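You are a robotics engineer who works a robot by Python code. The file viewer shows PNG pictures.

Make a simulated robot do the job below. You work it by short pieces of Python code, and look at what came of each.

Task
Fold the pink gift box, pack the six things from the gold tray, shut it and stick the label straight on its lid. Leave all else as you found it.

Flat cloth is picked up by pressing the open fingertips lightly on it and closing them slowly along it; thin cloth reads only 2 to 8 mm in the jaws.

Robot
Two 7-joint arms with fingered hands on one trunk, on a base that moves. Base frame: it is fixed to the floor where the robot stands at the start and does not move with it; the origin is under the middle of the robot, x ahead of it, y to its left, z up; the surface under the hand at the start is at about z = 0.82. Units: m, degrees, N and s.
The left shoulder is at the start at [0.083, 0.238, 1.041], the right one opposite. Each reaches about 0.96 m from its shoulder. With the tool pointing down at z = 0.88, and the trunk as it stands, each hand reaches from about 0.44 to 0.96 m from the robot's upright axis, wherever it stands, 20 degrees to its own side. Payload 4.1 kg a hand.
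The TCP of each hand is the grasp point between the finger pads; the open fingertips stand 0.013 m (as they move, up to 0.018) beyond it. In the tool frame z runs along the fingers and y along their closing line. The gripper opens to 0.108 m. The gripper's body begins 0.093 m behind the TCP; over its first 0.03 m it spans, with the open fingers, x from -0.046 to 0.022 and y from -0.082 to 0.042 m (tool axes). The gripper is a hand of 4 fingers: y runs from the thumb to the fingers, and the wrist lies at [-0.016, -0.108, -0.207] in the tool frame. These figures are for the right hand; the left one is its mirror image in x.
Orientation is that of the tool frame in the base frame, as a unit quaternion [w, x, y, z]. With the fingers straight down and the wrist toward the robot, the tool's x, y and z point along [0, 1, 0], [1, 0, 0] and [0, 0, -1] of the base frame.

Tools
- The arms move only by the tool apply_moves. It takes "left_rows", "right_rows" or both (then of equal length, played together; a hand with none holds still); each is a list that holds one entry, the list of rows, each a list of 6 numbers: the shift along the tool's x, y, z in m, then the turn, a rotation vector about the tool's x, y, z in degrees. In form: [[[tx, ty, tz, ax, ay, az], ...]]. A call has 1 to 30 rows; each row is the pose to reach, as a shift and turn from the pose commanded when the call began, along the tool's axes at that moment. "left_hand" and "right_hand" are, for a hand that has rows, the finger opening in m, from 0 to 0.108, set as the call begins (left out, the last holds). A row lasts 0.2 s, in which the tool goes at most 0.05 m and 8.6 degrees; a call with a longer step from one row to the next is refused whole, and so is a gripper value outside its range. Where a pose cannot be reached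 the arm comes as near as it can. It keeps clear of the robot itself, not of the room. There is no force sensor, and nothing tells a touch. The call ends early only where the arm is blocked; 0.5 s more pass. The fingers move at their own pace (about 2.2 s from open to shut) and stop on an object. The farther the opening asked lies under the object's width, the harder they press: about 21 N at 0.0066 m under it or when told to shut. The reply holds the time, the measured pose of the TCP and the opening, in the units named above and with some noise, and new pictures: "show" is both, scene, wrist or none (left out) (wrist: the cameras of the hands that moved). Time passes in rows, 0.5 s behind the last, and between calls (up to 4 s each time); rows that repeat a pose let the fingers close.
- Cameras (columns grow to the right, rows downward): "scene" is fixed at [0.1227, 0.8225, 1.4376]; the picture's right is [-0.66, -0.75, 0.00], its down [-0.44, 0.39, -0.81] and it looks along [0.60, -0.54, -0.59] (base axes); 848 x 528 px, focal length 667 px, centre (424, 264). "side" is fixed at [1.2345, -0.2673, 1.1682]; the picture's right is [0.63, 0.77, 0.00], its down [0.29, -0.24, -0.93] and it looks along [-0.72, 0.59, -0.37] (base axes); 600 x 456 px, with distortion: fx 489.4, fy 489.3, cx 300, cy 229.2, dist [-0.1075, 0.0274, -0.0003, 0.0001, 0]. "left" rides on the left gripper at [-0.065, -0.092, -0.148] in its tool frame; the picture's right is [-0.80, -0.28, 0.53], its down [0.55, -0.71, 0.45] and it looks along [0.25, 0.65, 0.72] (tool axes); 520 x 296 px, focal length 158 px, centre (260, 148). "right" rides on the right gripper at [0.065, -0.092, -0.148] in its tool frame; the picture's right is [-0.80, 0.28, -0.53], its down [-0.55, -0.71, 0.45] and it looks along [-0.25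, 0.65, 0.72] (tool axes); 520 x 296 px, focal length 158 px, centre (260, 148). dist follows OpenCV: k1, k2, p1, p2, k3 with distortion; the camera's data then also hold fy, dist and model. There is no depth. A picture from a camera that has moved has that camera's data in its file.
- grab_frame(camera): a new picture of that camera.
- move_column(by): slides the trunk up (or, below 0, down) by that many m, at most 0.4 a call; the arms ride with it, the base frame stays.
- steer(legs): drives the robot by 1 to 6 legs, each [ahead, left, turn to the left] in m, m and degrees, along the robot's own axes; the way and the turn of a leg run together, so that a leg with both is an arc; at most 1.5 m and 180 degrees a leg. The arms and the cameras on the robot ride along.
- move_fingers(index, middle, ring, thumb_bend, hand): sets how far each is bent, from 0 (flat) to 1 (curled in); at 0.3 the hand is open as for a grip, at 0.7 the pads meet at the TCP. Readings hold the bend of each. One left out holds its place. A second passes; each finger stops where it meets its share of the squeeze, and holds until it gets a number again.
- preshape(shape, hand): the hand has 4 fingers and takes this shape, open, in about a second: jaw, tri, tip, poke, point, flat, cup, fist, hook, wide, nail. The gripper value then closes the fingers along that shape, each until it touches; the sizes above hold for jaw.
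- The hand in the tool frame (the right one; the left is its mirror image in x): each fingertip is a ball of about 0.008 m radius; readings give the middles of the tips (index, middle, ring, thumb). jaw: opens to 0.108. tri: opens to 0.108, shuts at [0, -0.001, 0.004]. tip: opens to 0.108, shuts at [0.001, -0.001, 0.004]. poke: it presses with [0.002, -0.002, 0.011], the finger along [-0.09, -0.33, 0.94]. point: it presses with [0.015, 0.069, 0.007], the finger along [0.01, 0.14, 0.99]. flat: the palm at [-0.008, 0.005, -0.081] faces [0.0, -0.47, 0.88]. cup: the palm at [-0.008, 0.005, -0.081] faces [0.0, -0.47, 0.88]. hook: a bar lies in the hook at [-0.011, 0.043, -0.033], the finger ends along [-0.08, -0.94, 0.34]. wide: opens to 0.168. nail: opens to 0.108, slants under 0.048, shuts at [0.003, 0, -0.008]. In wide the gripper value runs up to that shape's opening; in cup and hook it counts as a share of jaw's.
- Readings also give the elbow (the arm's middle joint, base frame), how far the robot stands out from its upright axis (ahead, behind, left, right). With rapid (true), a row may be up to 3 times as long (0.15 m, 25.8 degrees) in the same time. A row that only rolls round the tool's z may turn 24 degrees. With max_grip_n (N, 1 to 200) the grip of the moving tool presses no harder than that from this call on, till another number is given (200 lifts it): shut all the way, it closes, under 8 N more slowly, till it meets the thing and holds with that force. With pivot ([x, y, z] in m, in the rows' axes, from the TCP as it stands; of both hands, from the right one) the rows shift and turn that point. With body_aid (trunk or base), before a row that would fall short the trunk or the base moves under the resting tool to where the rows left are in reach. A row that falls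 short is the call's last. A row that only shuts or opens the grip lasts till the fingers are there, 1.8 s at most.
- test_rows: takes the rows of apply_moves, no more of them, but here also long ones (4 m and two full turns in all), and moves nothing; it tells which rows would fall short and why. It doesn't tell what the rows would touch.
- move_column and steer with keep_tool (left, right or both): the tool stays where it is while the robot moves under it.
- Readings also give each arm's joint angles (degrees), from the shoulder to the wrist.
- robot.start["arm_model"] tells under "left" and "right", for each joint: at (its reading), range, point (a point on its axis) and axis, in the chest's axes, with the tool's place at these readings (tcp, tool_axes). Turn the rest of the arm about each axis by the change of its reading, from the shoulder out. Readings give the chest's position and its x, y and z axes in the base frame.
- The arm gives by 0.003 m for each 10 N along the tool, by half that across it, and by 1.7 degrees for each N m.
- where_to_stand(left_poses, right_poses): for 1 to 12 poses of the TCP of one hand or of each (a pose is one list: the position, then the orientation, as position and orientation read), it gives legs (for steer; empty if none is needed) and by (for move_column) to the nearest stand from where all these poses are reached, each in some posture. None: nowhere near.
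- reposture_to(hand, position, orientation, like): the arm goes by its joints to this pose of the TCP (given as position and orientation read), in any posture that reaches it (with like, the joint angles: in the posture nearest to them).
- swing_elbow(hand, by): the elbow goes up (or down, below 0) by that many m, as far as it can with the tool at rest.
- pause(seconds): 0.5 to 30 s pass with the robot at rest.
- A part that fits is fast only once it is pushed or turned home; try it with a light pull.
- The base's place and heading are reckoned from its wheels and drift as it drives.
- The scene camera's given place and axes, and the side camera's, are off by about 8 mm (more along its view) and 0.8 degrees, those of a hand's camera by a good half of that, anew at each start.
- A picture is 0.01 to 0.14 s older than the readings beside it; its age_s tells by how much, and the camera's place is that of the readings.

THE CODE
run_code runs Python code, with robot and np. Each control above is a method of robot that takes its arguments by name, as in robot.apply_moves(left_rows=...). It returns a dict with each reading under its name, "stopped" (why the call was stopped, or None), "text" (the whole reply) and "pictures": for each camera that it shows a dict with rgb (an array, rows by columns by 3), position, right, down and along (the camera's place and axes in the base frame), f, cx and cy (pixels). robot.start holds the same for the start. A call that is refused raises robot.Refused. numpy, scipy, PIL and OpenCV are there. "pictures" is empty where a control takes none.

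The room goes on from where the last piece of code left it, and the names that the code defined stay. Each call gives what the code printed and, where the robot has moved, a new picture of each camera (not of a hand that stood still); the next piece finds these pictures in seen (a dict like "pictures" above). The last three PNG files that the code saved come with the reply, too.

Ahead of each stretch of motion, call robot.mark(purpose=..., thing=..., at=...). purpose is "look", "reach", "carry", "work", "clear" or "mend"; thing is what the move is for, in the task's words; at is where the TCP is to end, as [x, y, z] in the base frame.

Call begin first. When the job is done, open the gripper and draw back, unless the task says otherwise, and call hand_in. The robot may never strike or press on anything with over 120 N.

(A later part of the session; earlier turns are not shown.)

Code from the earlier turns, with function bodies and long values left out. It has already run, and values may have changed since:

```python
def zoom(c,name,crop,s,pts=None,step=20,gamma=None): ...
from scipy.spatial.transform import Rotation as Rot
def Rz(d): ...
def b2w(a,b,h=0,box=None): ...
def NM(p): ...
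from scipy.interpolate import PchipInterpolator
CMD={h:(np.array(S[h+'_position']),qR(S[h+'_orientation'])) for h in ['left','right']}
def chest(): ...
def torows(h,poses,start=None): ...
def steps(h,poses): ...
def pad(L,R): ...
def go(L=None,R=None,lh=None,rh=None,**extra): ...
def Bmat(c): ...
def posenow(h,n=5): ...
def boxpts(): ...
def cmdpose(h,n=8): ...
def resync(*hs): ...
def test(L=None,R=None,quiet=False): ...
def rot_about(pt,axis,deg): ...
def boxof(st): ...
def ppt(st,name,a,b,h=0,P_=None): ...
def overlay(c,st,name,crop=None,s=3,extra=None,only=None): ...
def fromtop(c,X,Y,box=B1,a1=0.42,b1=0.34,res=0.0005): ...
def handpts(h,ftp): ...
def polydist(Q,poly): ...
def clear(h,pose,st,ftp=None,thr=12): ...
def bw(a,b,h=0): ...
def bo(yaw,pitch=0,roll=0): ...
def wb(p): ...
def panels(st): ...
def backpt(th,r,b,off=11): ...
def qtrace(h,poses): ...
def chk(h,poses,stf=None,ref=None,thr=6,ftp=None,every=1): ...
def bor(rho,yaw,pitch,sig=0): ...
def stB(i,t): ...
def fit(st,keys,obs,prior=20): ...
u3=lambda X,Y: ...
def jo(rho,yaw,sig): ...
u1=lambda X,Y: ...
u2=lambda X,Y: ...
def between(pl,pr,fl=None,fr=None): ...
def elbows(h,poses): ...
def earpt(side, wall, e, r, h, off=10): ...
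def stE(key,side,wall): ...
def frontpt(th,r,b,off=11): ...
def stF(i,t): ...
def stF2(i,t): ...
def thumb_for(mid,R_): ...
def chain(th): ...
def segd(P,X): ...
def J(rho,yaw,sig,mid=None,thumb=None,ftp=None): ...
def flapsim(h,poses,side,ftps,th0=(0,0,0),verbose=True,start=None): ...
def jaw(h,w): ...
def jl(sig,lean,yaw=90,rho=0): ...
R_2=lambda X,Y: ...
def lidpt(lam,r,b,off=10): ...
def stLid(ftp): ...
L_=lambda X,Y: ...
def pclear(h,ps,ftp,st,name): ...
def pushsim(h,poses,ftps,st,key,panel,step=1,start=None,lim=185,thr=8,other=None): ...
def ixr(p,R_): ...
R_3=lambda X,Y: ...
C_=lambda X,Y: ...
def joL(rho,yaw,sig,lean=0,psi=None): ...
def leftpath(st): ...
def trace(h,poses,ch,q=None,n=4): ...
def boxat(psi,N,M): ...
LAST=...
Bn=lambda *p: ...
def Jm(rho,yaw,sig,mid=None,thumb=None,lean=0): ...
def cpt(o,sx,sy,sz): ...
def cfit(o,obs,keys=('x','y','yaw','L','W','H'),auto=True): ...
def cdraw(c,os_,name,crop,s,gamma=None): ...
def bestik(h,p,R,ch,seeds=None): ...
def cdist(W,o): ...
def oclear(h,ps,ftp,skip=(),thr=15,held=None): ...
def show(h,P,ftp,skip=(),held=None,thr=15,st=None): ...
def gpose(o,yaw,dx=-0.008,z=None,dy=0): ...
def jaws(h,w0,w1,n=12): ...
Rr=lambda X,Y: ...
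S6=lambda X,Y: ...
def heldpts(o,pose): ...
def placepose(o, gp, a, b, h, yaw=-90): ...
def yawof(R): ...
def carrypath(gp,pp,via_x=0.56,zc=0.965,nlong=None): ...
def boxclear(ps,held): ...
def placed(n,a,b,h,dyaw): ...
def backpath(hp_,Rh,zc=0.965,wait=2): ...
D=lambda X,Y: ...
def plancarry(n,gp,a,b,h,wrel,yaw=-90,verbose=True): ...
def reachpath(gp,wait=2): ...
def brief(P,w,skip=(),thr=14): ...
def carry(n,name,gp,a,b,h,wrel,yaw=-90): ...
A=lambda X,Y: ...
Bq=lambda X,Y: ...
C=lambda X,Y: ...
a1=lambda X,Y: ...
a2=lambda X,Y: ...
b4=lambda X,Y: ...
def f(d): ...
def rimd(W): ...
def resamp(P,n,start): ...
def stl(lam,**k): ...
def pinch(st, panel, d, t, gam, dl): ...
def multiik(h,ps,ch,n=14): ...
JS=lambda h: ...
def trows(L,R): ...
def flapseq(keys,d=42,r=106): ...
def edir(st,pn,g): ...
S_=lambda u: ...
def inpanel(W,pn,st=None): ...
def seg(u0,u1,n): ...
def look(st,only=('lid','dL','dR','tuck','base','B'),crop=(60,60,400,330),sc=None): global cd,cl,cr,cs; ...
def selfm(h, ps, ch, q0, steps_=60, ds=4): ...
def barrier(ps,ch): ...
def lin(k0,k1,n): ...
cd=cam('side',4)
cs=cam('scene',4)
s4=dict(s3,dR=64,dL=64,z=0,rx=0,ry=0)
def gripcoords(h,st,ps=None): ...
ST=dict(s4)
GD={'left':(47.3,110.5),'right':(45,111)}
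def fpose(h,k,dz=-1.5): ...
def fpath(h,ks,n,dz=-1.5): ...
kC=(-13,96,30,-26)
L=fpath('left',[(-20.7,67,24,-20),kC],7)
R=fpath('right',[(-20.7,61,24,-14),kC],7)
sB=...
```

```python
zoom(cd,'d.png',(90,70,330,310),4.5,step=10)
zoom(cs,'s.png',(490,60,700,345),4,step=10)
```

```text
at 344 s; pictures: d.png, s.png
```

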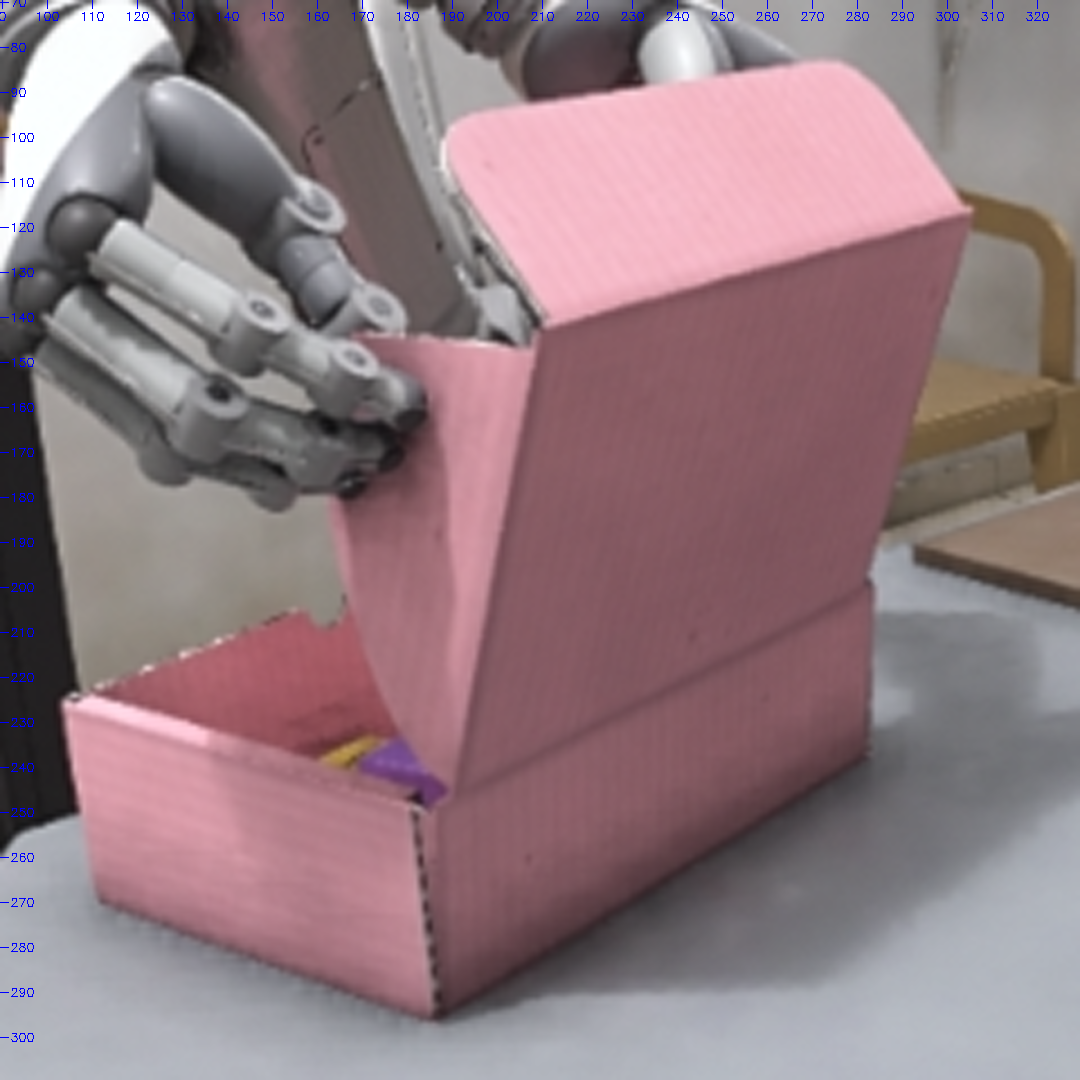

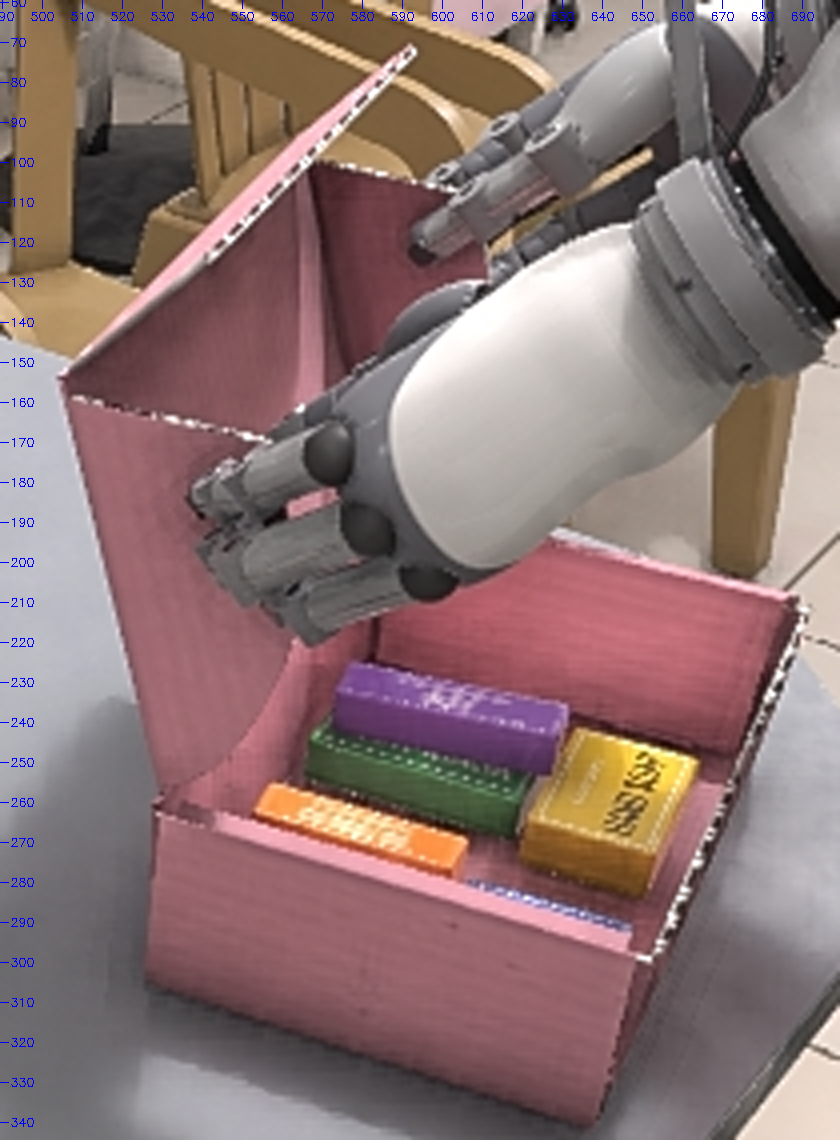

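```python
obs=[(cd,'base',80.5,-123,(186.5,296),-3),(cd,'base',80.5,123,(282.3,237.3),-3),(cd,'base',-80.5,-123,(112,270),-3),
(cd,'lid',307,-112,(210,142.3),-2),(cd,'lid',307,112,(305.3,116.5),-2),(cd,'B',152,120,(283,199),-1),(cd,'B',152,-120,(186,249),-1),(cd,'dR',220,-176,(163,181.5),-1),
(cs,'base',80.5,123,(526,305),-3),(cs,'base',-80.5,123,(638.5,341),-3),(cs,'lid',307,112,(504.7,153.7),-2),(cs,'B',152,120,(528.3,260),-1),(cs,'F',-152.6,120,(652,299),-1),(cs,'F',-152.6,-120,(690.5,212),-1)]
s5=fit(sB,['x','y','psi','lid','dR','B','F'],obs)
print('lam',s5['lid']+s5['B']-90)
for h in ('left','right'): print(h,{k:float(v) for k,v in gripcoords(h,s5).items()},{k:float(v) for k,v in gripcoords(h,s5,CMD[h]).items()})
s5['dL']=88; s5['tuck']=56
overlay(cs,s5,'s.png',(490,60,700,345),4,only=['lid','dR','dL','tuck','base','B','F'])
overlay(cd,s5,'d.png',(90,70,330,310),4.5,only=['lid','dR','dL','tuck','base','B','F'])
print([ (k,np.round(NM(b2w(a,b,0,box=boxof(s5))))) for k,(a,b) in dict(FL=(-80,123),FR=(-80,-123)).items()])
```

```text
{'x': 0.552, 'y': 0.0851, 'psi': 19.4174, 'lid': -13.1606, 'dR': 91.2112, 'B': 85.2307, 'F': 86.733} res [ 0.3  1.5  0.5  0.9 -0.5  0.2 -0.3 -0.3  0.4 -0.6  0.5  0.3 -0.4 -0.3 -0.  -0.1 -0.1  0.5  0.1  1.6 -0.3  0.4 -0.2  1.2  0.1 -1.   0.8 -1.6]
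lam -17.929918703676364
left {'r': 109.0, 'd': 46.5, 'th': 92.8, 'u': -2.3, 'w': 46.4} {'r': 107.2, 'd': 46.7, 'th': 98.4, 'u': -6.8, 'w': 46.2}
right {'r': 108.8, 'd': 40.9, 'th': 87.0, 'u': 2.1, 'w': 40.8} {'r': 109.3, 'd': 39.7, 'th': 94.3, 'u': -2.9, 'w': 39.6}
[('FL', array([ 34., 366.])), ('FR', array([ 77., 124.]))]
at 344 s; pictures: s.png, d.png
```

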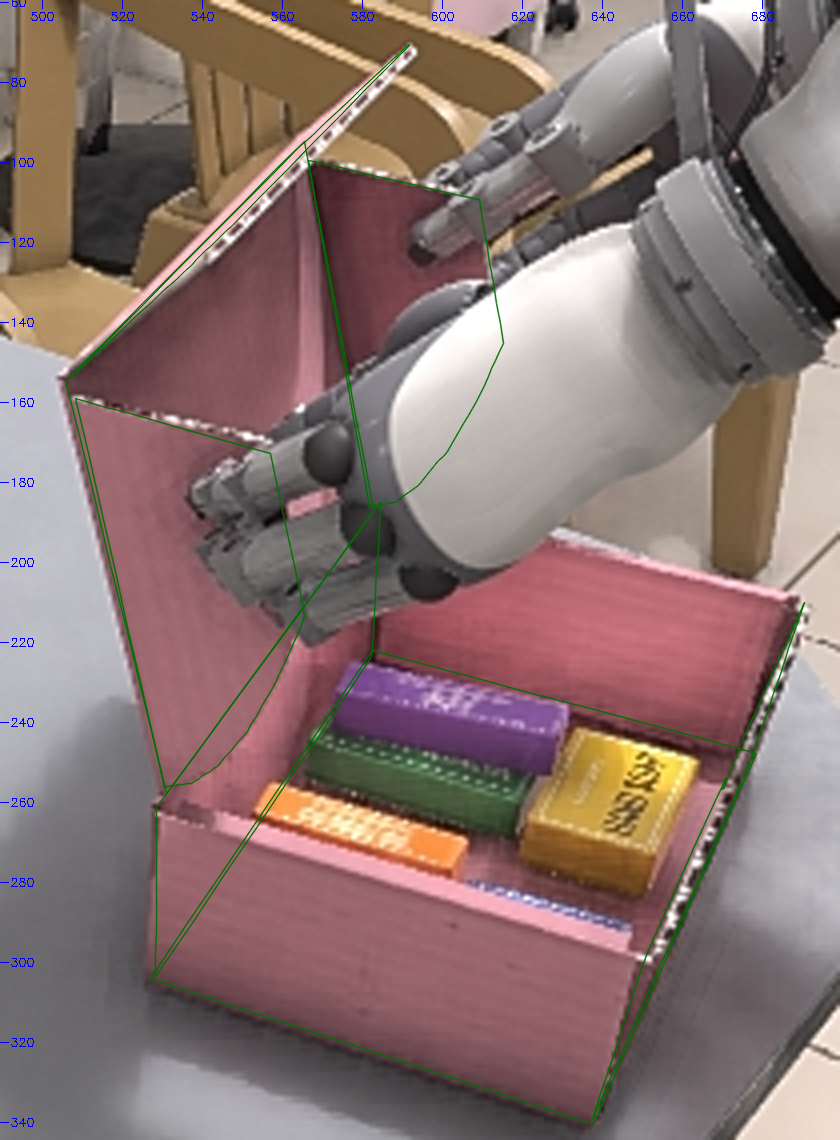

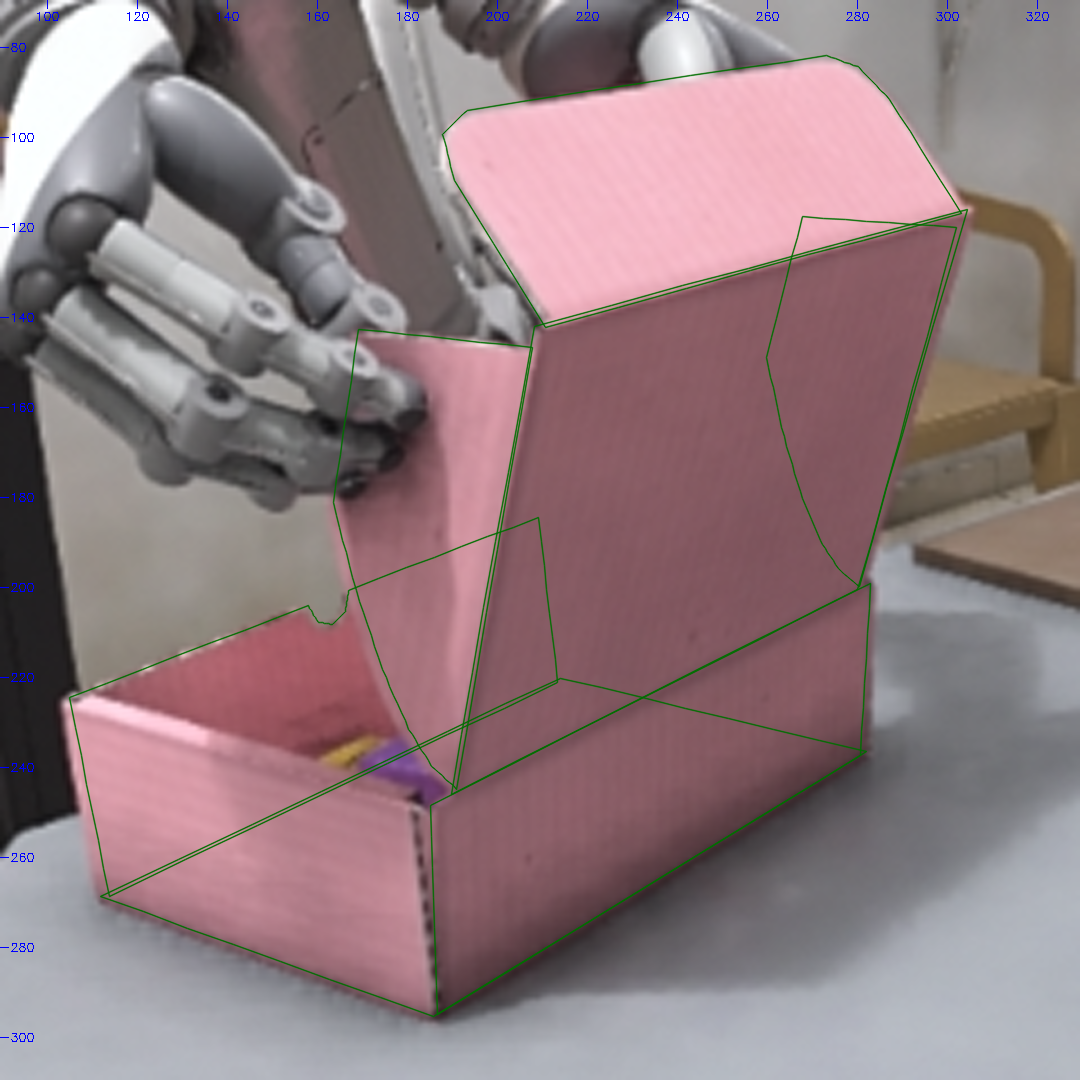

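```python
ST=dict(s5,dL=92,dR=92); BOX=boxof(ST)
def hinge(st):
    return ppt(st,'lid',152,0,0), Rz(st['psi'])@np.array([0,-1.,0])   # closing is a positive turn about this axis
def lidturn(ps,st,dlam,slip=0,dz=0):
    c,ax=hinge(st); Q=Rot.from_rotvec(ax*np.radians(dlam)).as_matrix(); Q2=Rot.from_rotvec(ax*np.radians(dlam-slip)).as_matrix()
    P=ps[0]+ps[1]@np.array([0,0,0.0035]); P=c+Q@(P-c); R=Q2@ps[1]
    return P-R@np.array([0,0,0.0035])+[0,0,dz/1000],R
lam0=ST['lid']+ST['B']-90
plan=[(-10,0),(-2,0),(6,0),(14,0),(22,3),(30,9),(38,16),(46,23)]
L=[lidturn(CMD['left'],ST,l-lam0,s) for l,s in plan]; R=[lidturn(CMD['right'],ST,l-lam0,s) for l,s in plan]
print(trows(L,R))
for (l,s),a,b,t,t2 in zip(plan,L,R,trace('left',L,chest()),trace('right',R,chest())):
    s_=stl(l); print(l,np.round(a[0],3),round(np.degrees(np.arcsin(-a[1][2,2]))),np.round(t).astype(int),np.round(t2).astype(int),clear('left',a,s_,JS('left'),8),'|',clear('right',b,s_,JS('right'),8))
```

```text
left hand would fall short: row 8 (row 8: joint 7 at its end (1 is at the shoulder); short by 0.01 m and 1.0 degrees; another posture of the arm reaches the last pose; with body_aid the robot looks for a place from which the rows are in reach)
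-10 [0.568 0.203 1.011] 31 [ 11 -12 -21 121 -55 -96 120   0  11] [ 26   1 -37 112 -21 -89 121   0  24] index/dL -6, middle/dL -7, ring/dL -6, thumb/dL 3 | index/dR -2, middle/dR -3, ring/dR -1, thumb/dR -2
-2 [0.554 0.197 1.006] 24 [  4  -9 -27 121 -60 -88 129   0  14] [ 18  -1 -37 114 -29 -77 120   0  22] index/dL -6, middle/dL -7, ring/dL -6, thumb/dL 3 | index/dR -2, middle/dR -3, ring/dR -1, thumb/dR -2
6 [0.539 0.192 0.998] 16 [ -2  -6 -30 120 -67 -79 139   0  17] [ 10  -2 -37 114 -37 -64 124   0  21] index/dL -6, middle/dL -7, ring/dL -6, thumb/dL 3 | index/dR -2, middle/dR -3, ring/dR -1, thumb/dR -2
14 [0.527 0.188 0.989] 9 [ -7  -4 -32 116 -75 -71 152   0  19] [  3  -3 -36 111 -46 -48 129   0  20] index/dL -6, middle/dL -7, ring/dL -6, thumb/dL 3 | index/dR -2, middle/dR -3, ring/dR -1, thumb/dR -2
22 [0.515 0.184 0.978] 4 [-10  -1 -34 113 -82 -69 162   0  10] [ -4  -6 -32 109 -53 -35 133   0  17] index/dL -6, middle/dL -7, ring/dL -6, thumb/dL 3 | index/dR -2, middle/dR -3, ring/dR -1, thumb/dR -2
30 [0.505 0.18  0.965] 2 [-11   1 -35 112 -85 -69 168   0   4] [ -8  -9 -29 107 -58 -27 135   0  14] index/dL -6, middle/dL -7, ring/dL -6, thumb/dL 3 | index/dR -2, middle/dR -3, ring/dR -1, thumb/dR -2
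38 [0.497 0.177 0.952] 1 [-12   3 -37 110 -87 -70 171   5   1] [-12 -12 -27 106 -62 -20 136   0  11] index/dL -6, middle/dL -7, ring/dL -6, thumb/dL 3 | index/dR -2, middle/dR -3, ring/dR -1, thumb/dR -2
46 [0.49  0.175 0.937] 0 [-13   4 -37 107 -89 -70 171  25   1] [-16 -18 -22 104 -65 -10 135   0   5] index/dL -6, middle/dL -6, ring/dL -4, thumb/dL 3, ring/eFL 5, ring/oL 2, ring/sL 2, ring/iL 3 | index/dR -2, middle/dR -3, ring/dR -1, thumb/dR -2
at 344 s; pictures: scene, side
```

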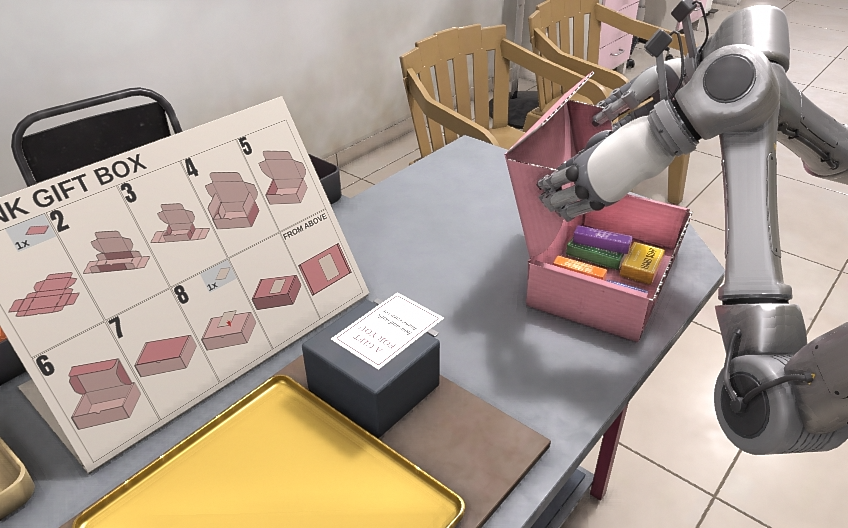

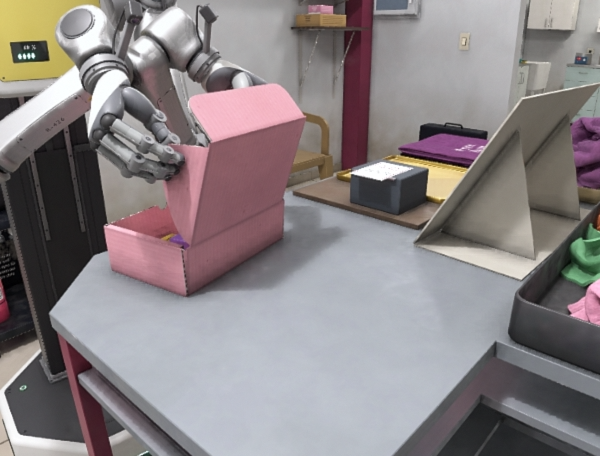

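```python
def ease(n): 
    u=np.linspace(0,1,n+1)[1:]; return 0.6*u+0.4*(3*u**2-2*u**3)
c0={h:CMD[h] for h in CMD}
L=[lidturn(c0['left'],ST,(4-lam0)*t) for t in ease(6)]; R=[lidturn(c0['right'],ST,(4-lam0)*t) for t in ease(6)]
if test(L,R):
    robot.mark(purpose='work',thing='lid of the pink gift box',at=[float(v) for v in L[-1][0]])
    r=go(L,R)
    sB=stl(4); look(sB,sc=(490,60,710,345),only=['lid','dR','dL','tuck','base','B','F'])
    print(LAST['right_fingertips'],LAST['left_fingertips'])
```

```text
left 6 [0.009 4.305]
right 6 [0.009 4.305]
every row is in reach
t 345.9 stopped None chest [0.003, 0.0008, 1.2472]
  left p [0.5414 0.1981 1.003 ] err mm [-1.5  4.5  2.7] deg [ 0.3  0.3 -0.9] w 0.0 jaw [0.7, 0.7, 0.71, 0.69] q [6.1, 7.4, -38.8, 123.4, -57.4, -95.9, 144.1] elb [0.1372, 0.2662, 0.8727]
  right p [ 0.6202 -0.0101  1.0032] err mm [-0.1 -3.3  0.3] deg [-0.4 -0.1 -0.8] w 0.0002 jaw [0.7, 0.7, 0.71, 0.68] q [25.2, 18.2, -53.5, 116.4, -29.3, -79.7, 147.5] elb [0.258, -0.3215, 0.9199]
[[0.0093, 0.0052, 0.0039], [-0.0107, 0.0066, 0.0046], [-0.0263, 0.0061, 0.0007], [0.0008, -0.0087, 0.0031]] [[-0.0055, 0.0059, 0.0052], [0.0095, 0.007, 0.004], [0.0275, 0.0062, -0.0015], [-0.0013, -0.0089, 0.0035]]
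at 346 s; pictures: scene, right, left, side, d.png, s.png, w.png
```

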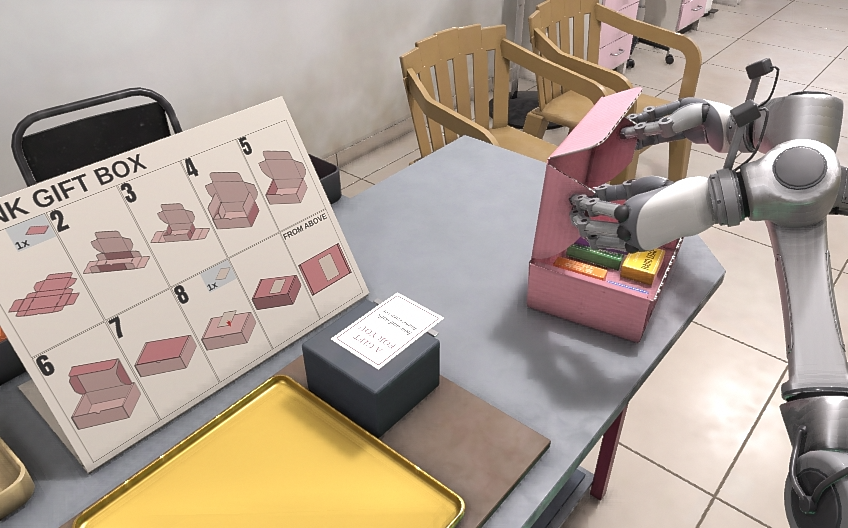

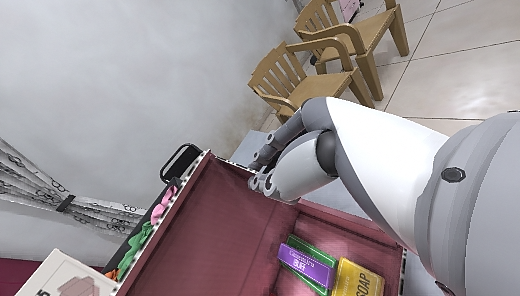

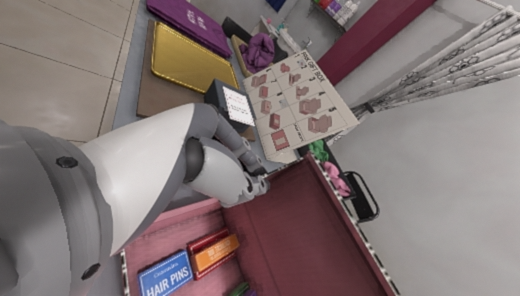

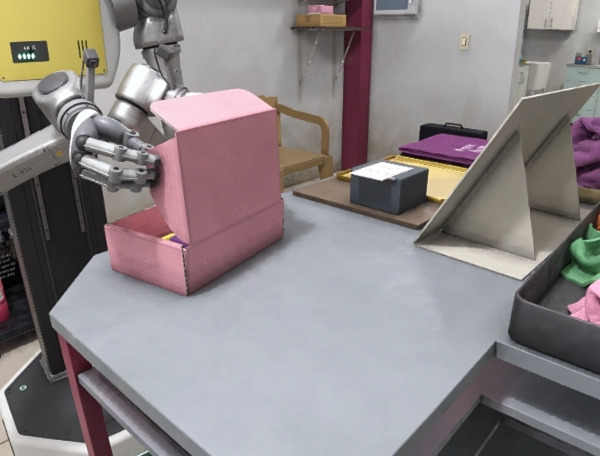

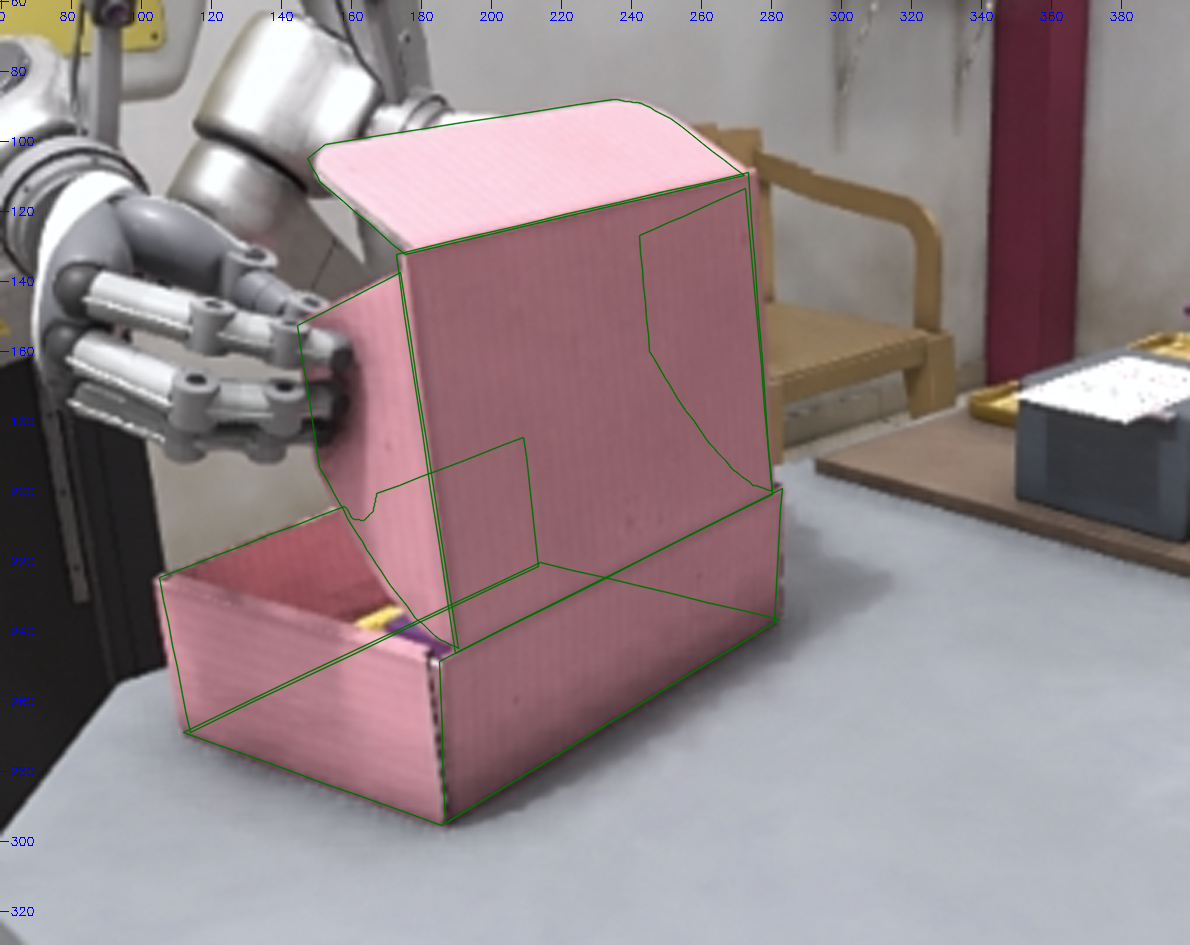

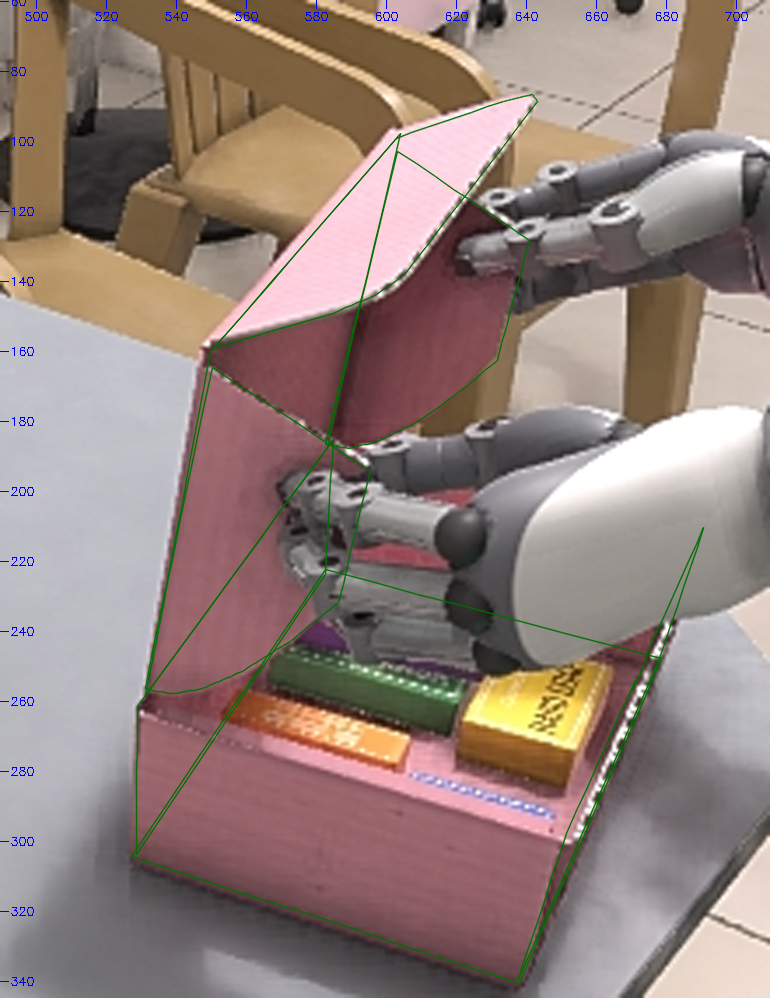

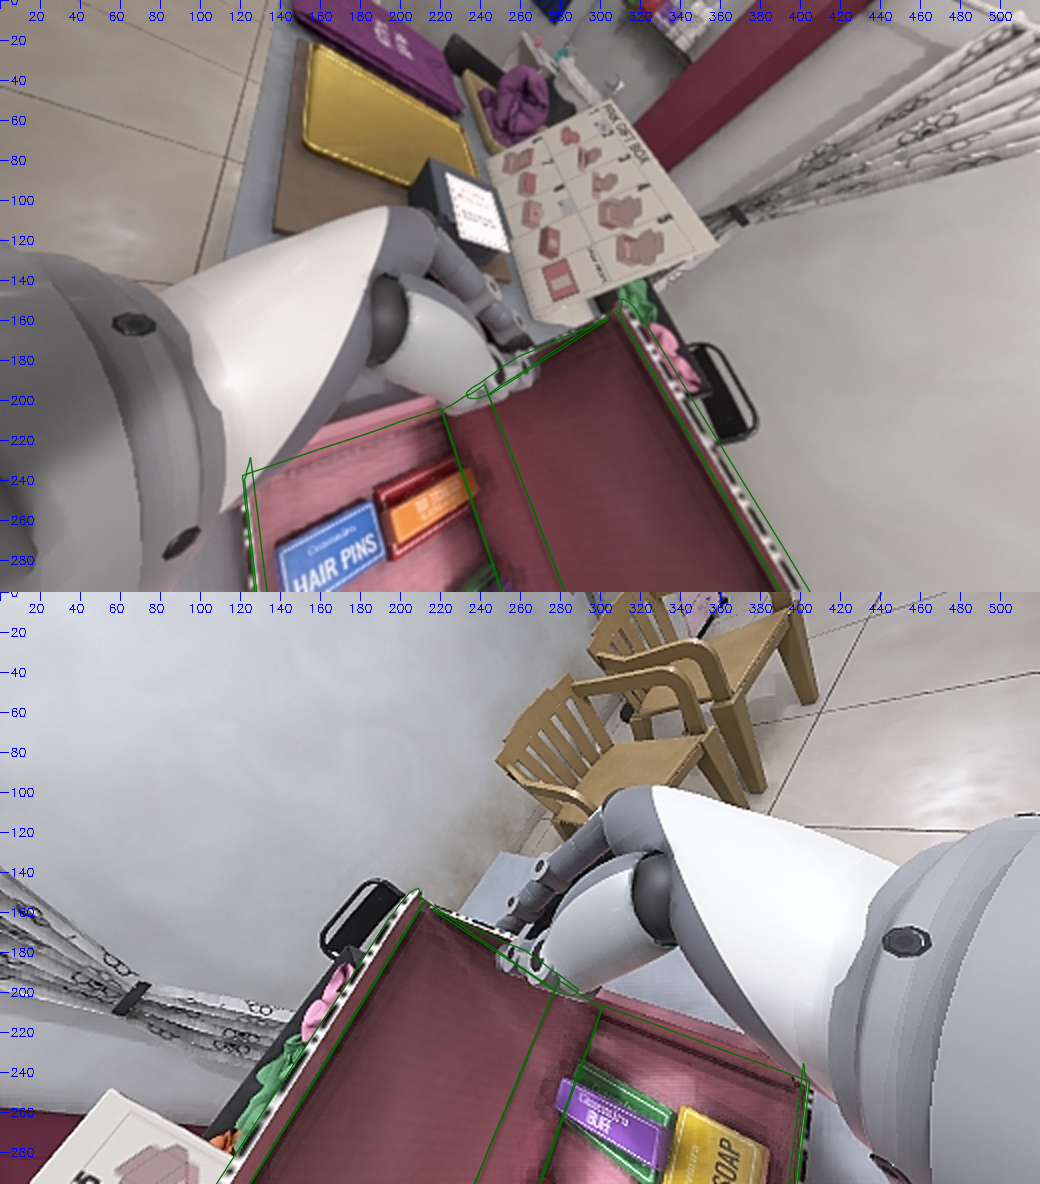

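```python
c1={h:CMD[h] for h in CMD}
def closeseq(l0,l1,n):
    ls=l0+(l1-l0)*ease(n); sp=lambda l:np.interp(l,[4,12,46,60],[0,3,35,49])
    return [[lidturn(c1[h],ST,l-4,sp(l),-np.interp(l,[4,14],[0,1.0])) for l in ls] for h in ('left','right')]
La,Ra=closeseq(4,48,11)
print(trows(La,Ra))
for l,a,b,t,t2 in zip(4+44*ease(11),La,Ra,trace('left',La,chest()),trace('right',Ra,chest())):
    s_=stl(l); f=lambda s:', '.join(x for x in s.split(', ') if '/dL' not in x and '/dR' not in x)
    print(round(l),np.round(a[0],3),round(np.degrees(np.arcsin(-a[1][2,2]))),np.round(t).astype(int),np.round(t2).astype(int),f(clear('left',a,s_,JS('left'),12)),'|',f(clear('right',b,s_,JS('right'),12)))
L,R=closeseq(4,34,8)
if test(L,R):
    robot.mark(purpose='work',thing='lid of the pink gift box',at=[float(v) for v in L[-1][0]])
    r=go(L,R,max_grip_n=10)
    sB=stl(34); look(sB,sc=(500,90,730,350),only=['lid','dR','dL','tuck','base','B','F'])
    print(LAST['right_fingertips'],LAST['left_fingertips'])
```

```text
every row is in reach
7 [0.538 0.192 0.997] 17 [ -2  -6 -31 120 -67 -80 140   0  17] [ 11   1 -39 114 -36 -65 127   0  24]  | 
10 [0.532 0.19  0.993] 15 [ -4  -6 -32 119 -70 -76 143   0  17] [  7  -2 -37 114 -39 -59 125   0  21]  | 
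14 [0.526 0.188 0.988] 13 [ -6  -6 -32 118 -72 -75 145   0  17] [  5  -2 -36 114 -40 -56 125   0  21]  | 
19 [0.519 0.185 0.982] 13 [ -8  -5 -33 118 -73 -74 147   0  18] [  3  -3 -36 114 -41 -55 125   0  20]  | 
24 [0.513 0.183 0.975] 13 [ -9  -5 -34 118 -74 -73 149   0  18] [  1  -3 -36 114 -42 -53 125   0  20]  | 
28 [0.507 0.181 0.968] 13 [-11  -5 -35 117 -75 -73 151   0  18] [ -1  -3 -36 114 -43 -51 125   0  20]  | 
33 [0.502 0.179 0.96 ] 12 [-12  -4 -35 116 -76 -72 153   0  19] [ -2  -3 -36 114 -44 -49 126   0  20]  | 
38 [0.497 0.177 0.952] 12 [-13  -4 -35 116 -77 -71 155   0  17] [ -4  -3 -36 114 -45 -47 126   0  20]  | 
42 [0.494 0.176 0.945] 12 [-14  -3 -36 115 -78 -71 157   0  15] [ -6  -4 -35 113 -46 -44 127   0  19] ring/oL 12, ring/sL 11, ring/iL 12 | 
45 [0.491 0.175 0.938] 12 [-14  -3 -36 114 -79 -70 159   0  13] [ -7  -4 -35 112 -47 -42 127   0  19] ring/eFL 8, ring/oL 5, ring/sL 5, ring/iL 5 | ring/oR 11, ring/sR 11, ring/iR 11
48 [0.489 0.175 0.933] 12 [-15  -3 -36 113 -79 -70 160   0  12] [ -8  -4 -35 112 -48 -41 127   0  19] ring/eFL 2, ring/oL 0, ring/sL -1, ring/iL 0 | ring/eFR 9, ring/oR 6, ring/sR 6, ring/iR 6
left 8 [0.009 2.256]
right 8 [0.009 2.256]
every row is in reach
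t 348.1 stopped None chest [0.0018, -0.0005, 1.247]
  left p [0.4982 0.1834 0.9603] err mm [-2.4  4.7  2. ] deg [-0.1 -0.4 -1.3] w 0.0 jaw [0.68, 0.69, 0.71, 0.69] q [-2.7, 11.2, -46.0, 119.3, -67.8, -89.1, 159.3] elb [0.0741, 0.2924, 0.8668]
  right p [ 0.5768 -0.0246  0.9656] err mm [ 0.7 -2.2  1.9] deg [ 0.  -0.5 -0.6] w 0.0002 jaw [0.7, 0.69, 0.7, 0.69] q [10.8, 16.8, -51.7, 115.0, -45.2, -64.8, 151.1] elb [0.1623, -0.3242, 0.8833]
[[0.0097, 0.0056, 0.0047], [-0.0091, 0.0082, 0.0049], [-0.0263, 0.0061, 0.0007], [0.0008, -0.0091, 0.0036]] [[-0.0095, 0.0066, 0.0049], [0.0098, 0.0085, 0.0037], [0.0271, 0.0062, -0.0015], [-0.0013, -0.0089, 0.0035]]
at 348 s; pictures: scene, right, left, side, d.png, s.png, w.png
```

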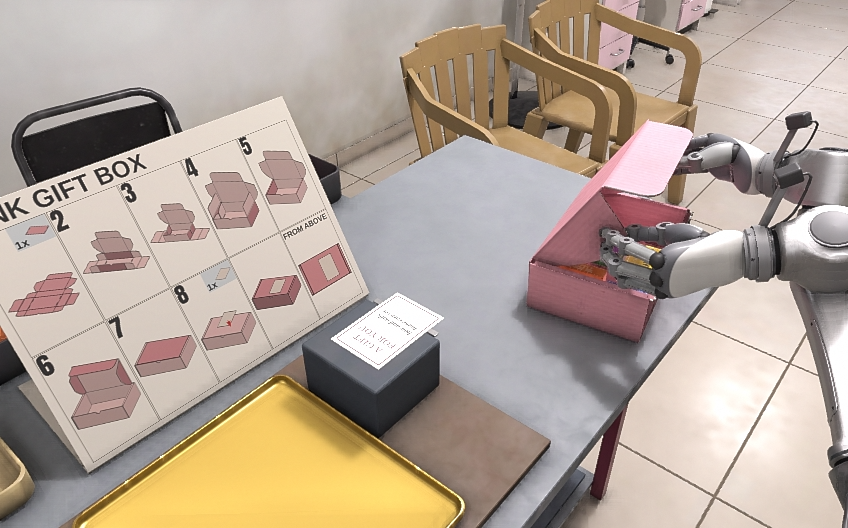

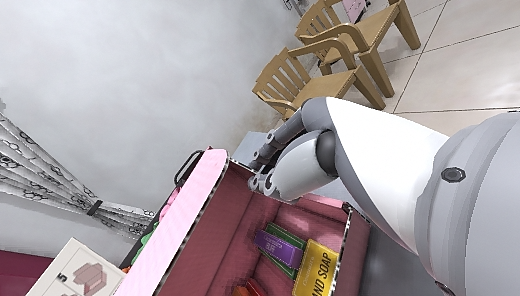

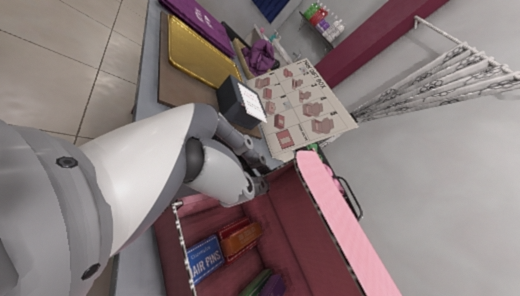

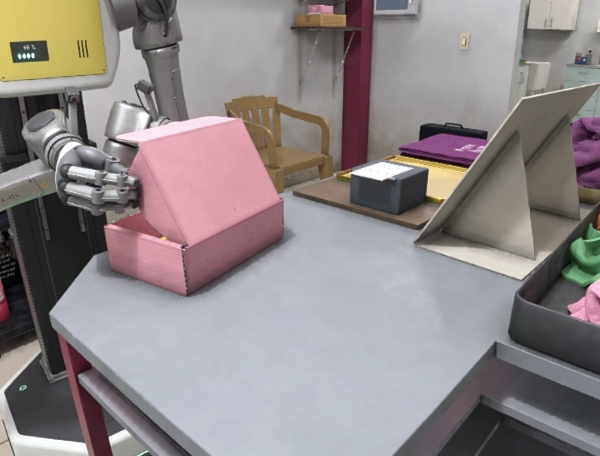

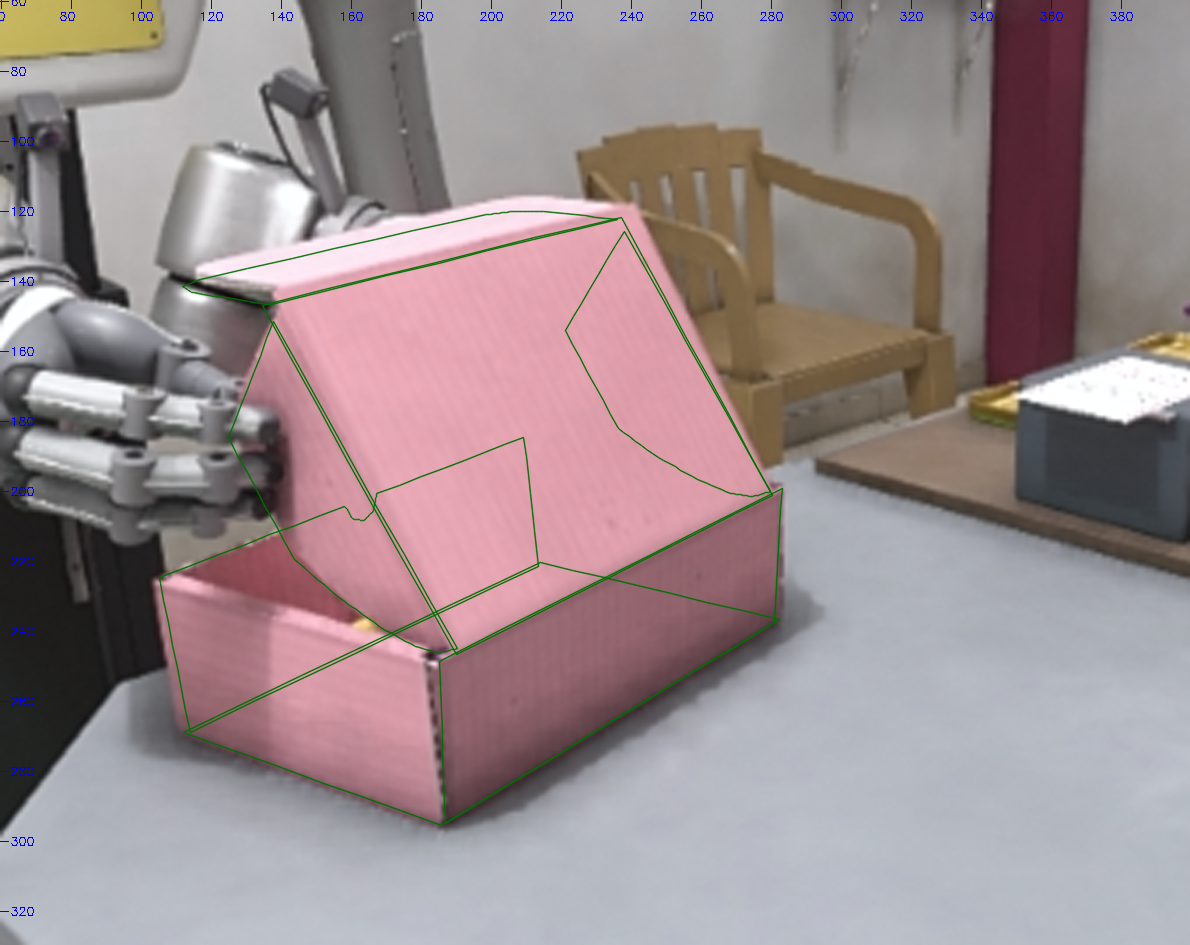

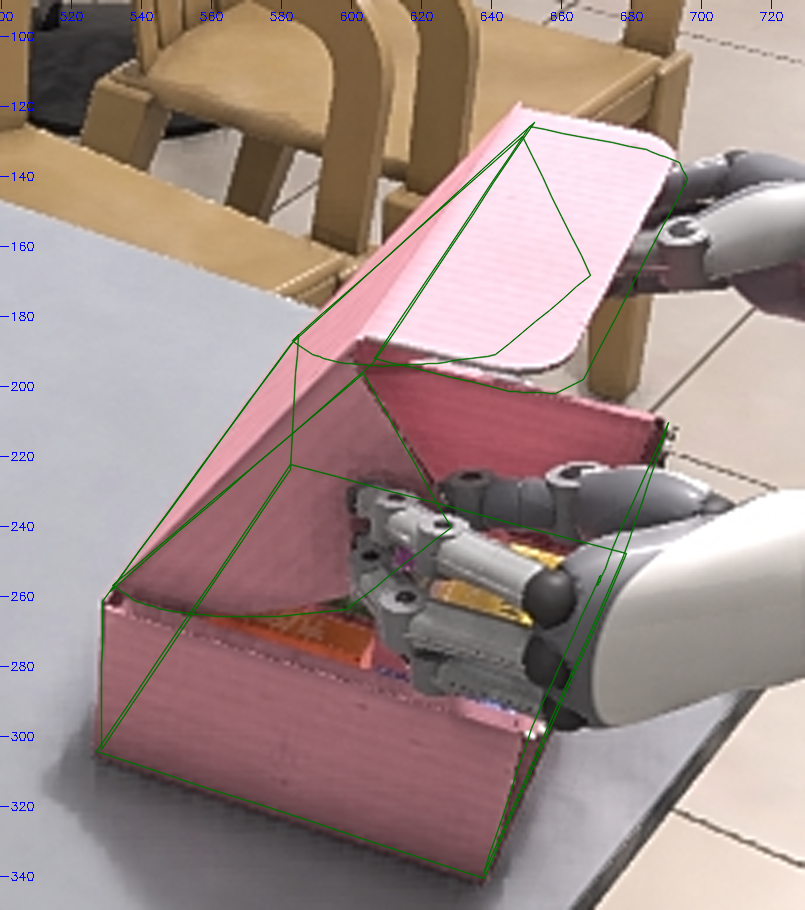

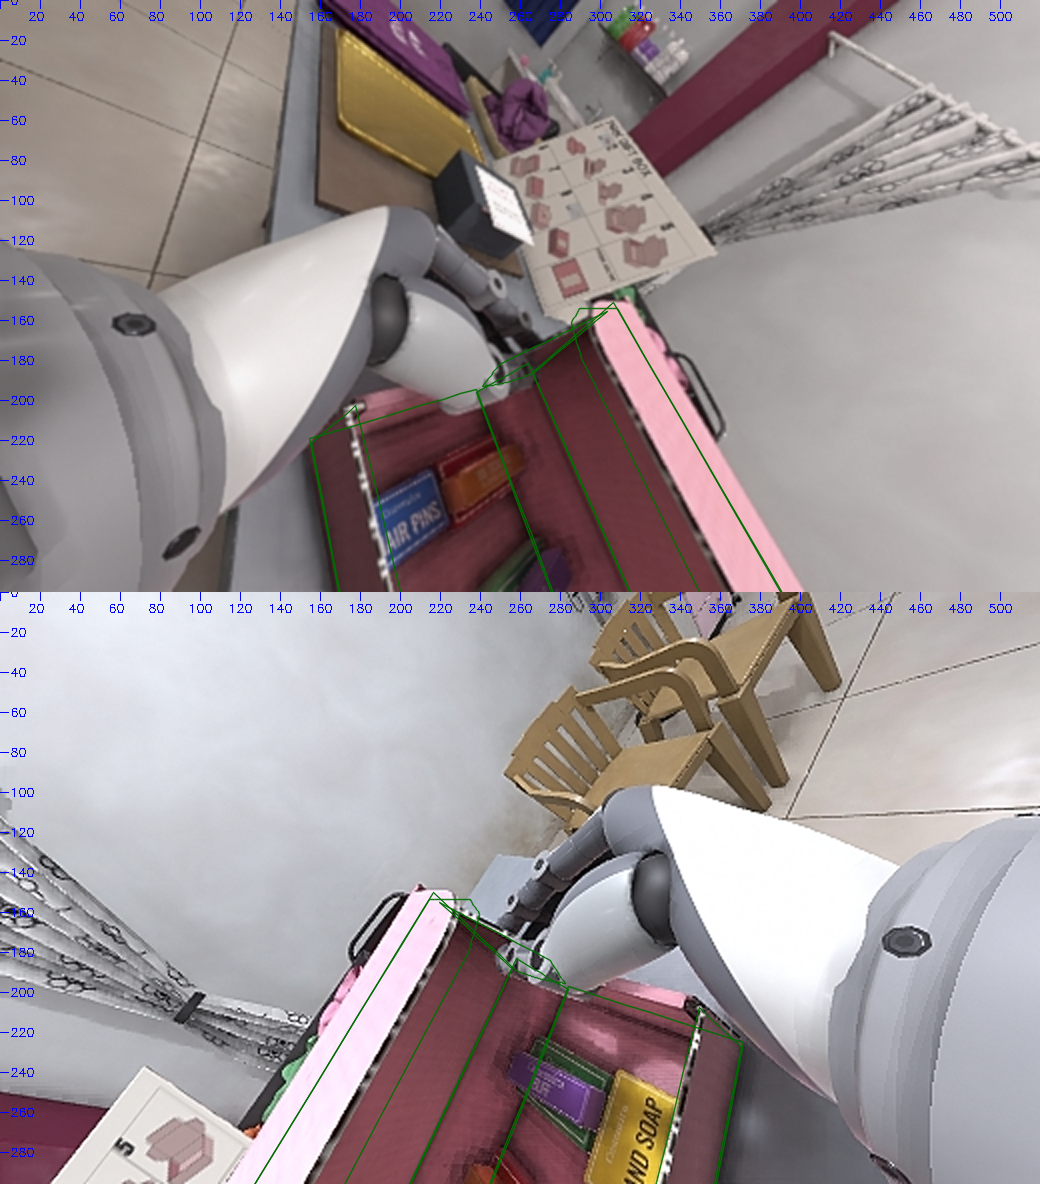

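```python
L,R=closeseq(34,47,4)
if test(L,R):
    robot.mark(purpose='work',thing='lid of the pink gift box',at=[float(v) for v in L[-1][0]])
    r=go(L,R)
    sB=stl(44.5); look(sB,sc=(500,110,730,350),crop=(60,90,320,310),only=['lid','dR','dL','tuck','base','B','F'])
    print(LAST['right_fingertips'],LAST['left_fingertips'])
```

```text
left 4 [0.008 0.22 ]
right 4 [0.008 0.22 ]
every row is in reach
t 349.4 stopped None chest [0.0013, -0.0005, 1.2468]
  left p [0.4866 0.1796 0.9379] err mm [-3.   4.7  3.4] deg [-0.3 -0.1 -1.4] w 0.0 jaw [0.69, 0.7, 0.71, 0.69] q [-5.2, 12.0, -47.3, 116.8, -69.8, -87.5, 164.1] elb [0.0554, 0.2935, 0.8663]
  right p [ 0.5637 -0.0282  0.9442] err mm [-0.1 -1.5  3.4] deg [-0.1 -0.2 -0.6] w 0.0002 jaw [0.7, 0.7, 0.71, 0.69] q [5.9, 15.6, -50.0, 113.2, -49.3, -59.2, 152.1] elb [0.1289, -0.3155, 0.877]
[[0.0093, 0.0062, 0.0041], [-0.0093, 0.0065, 0.0053], [-0.0261, 0.0038, -0.001], [0.0008, -0.0091, 0.0036]] [[-0.0095, 0.0066, 0.0049], [0.0098, 0.0085, 0.0037], [0.0271, 0.0062, -0.0015], [-0.0013, -0.0089, 0.0035]]
at 349 s; pictures: scene, right, left, side, d.png, s.png, w.png
```

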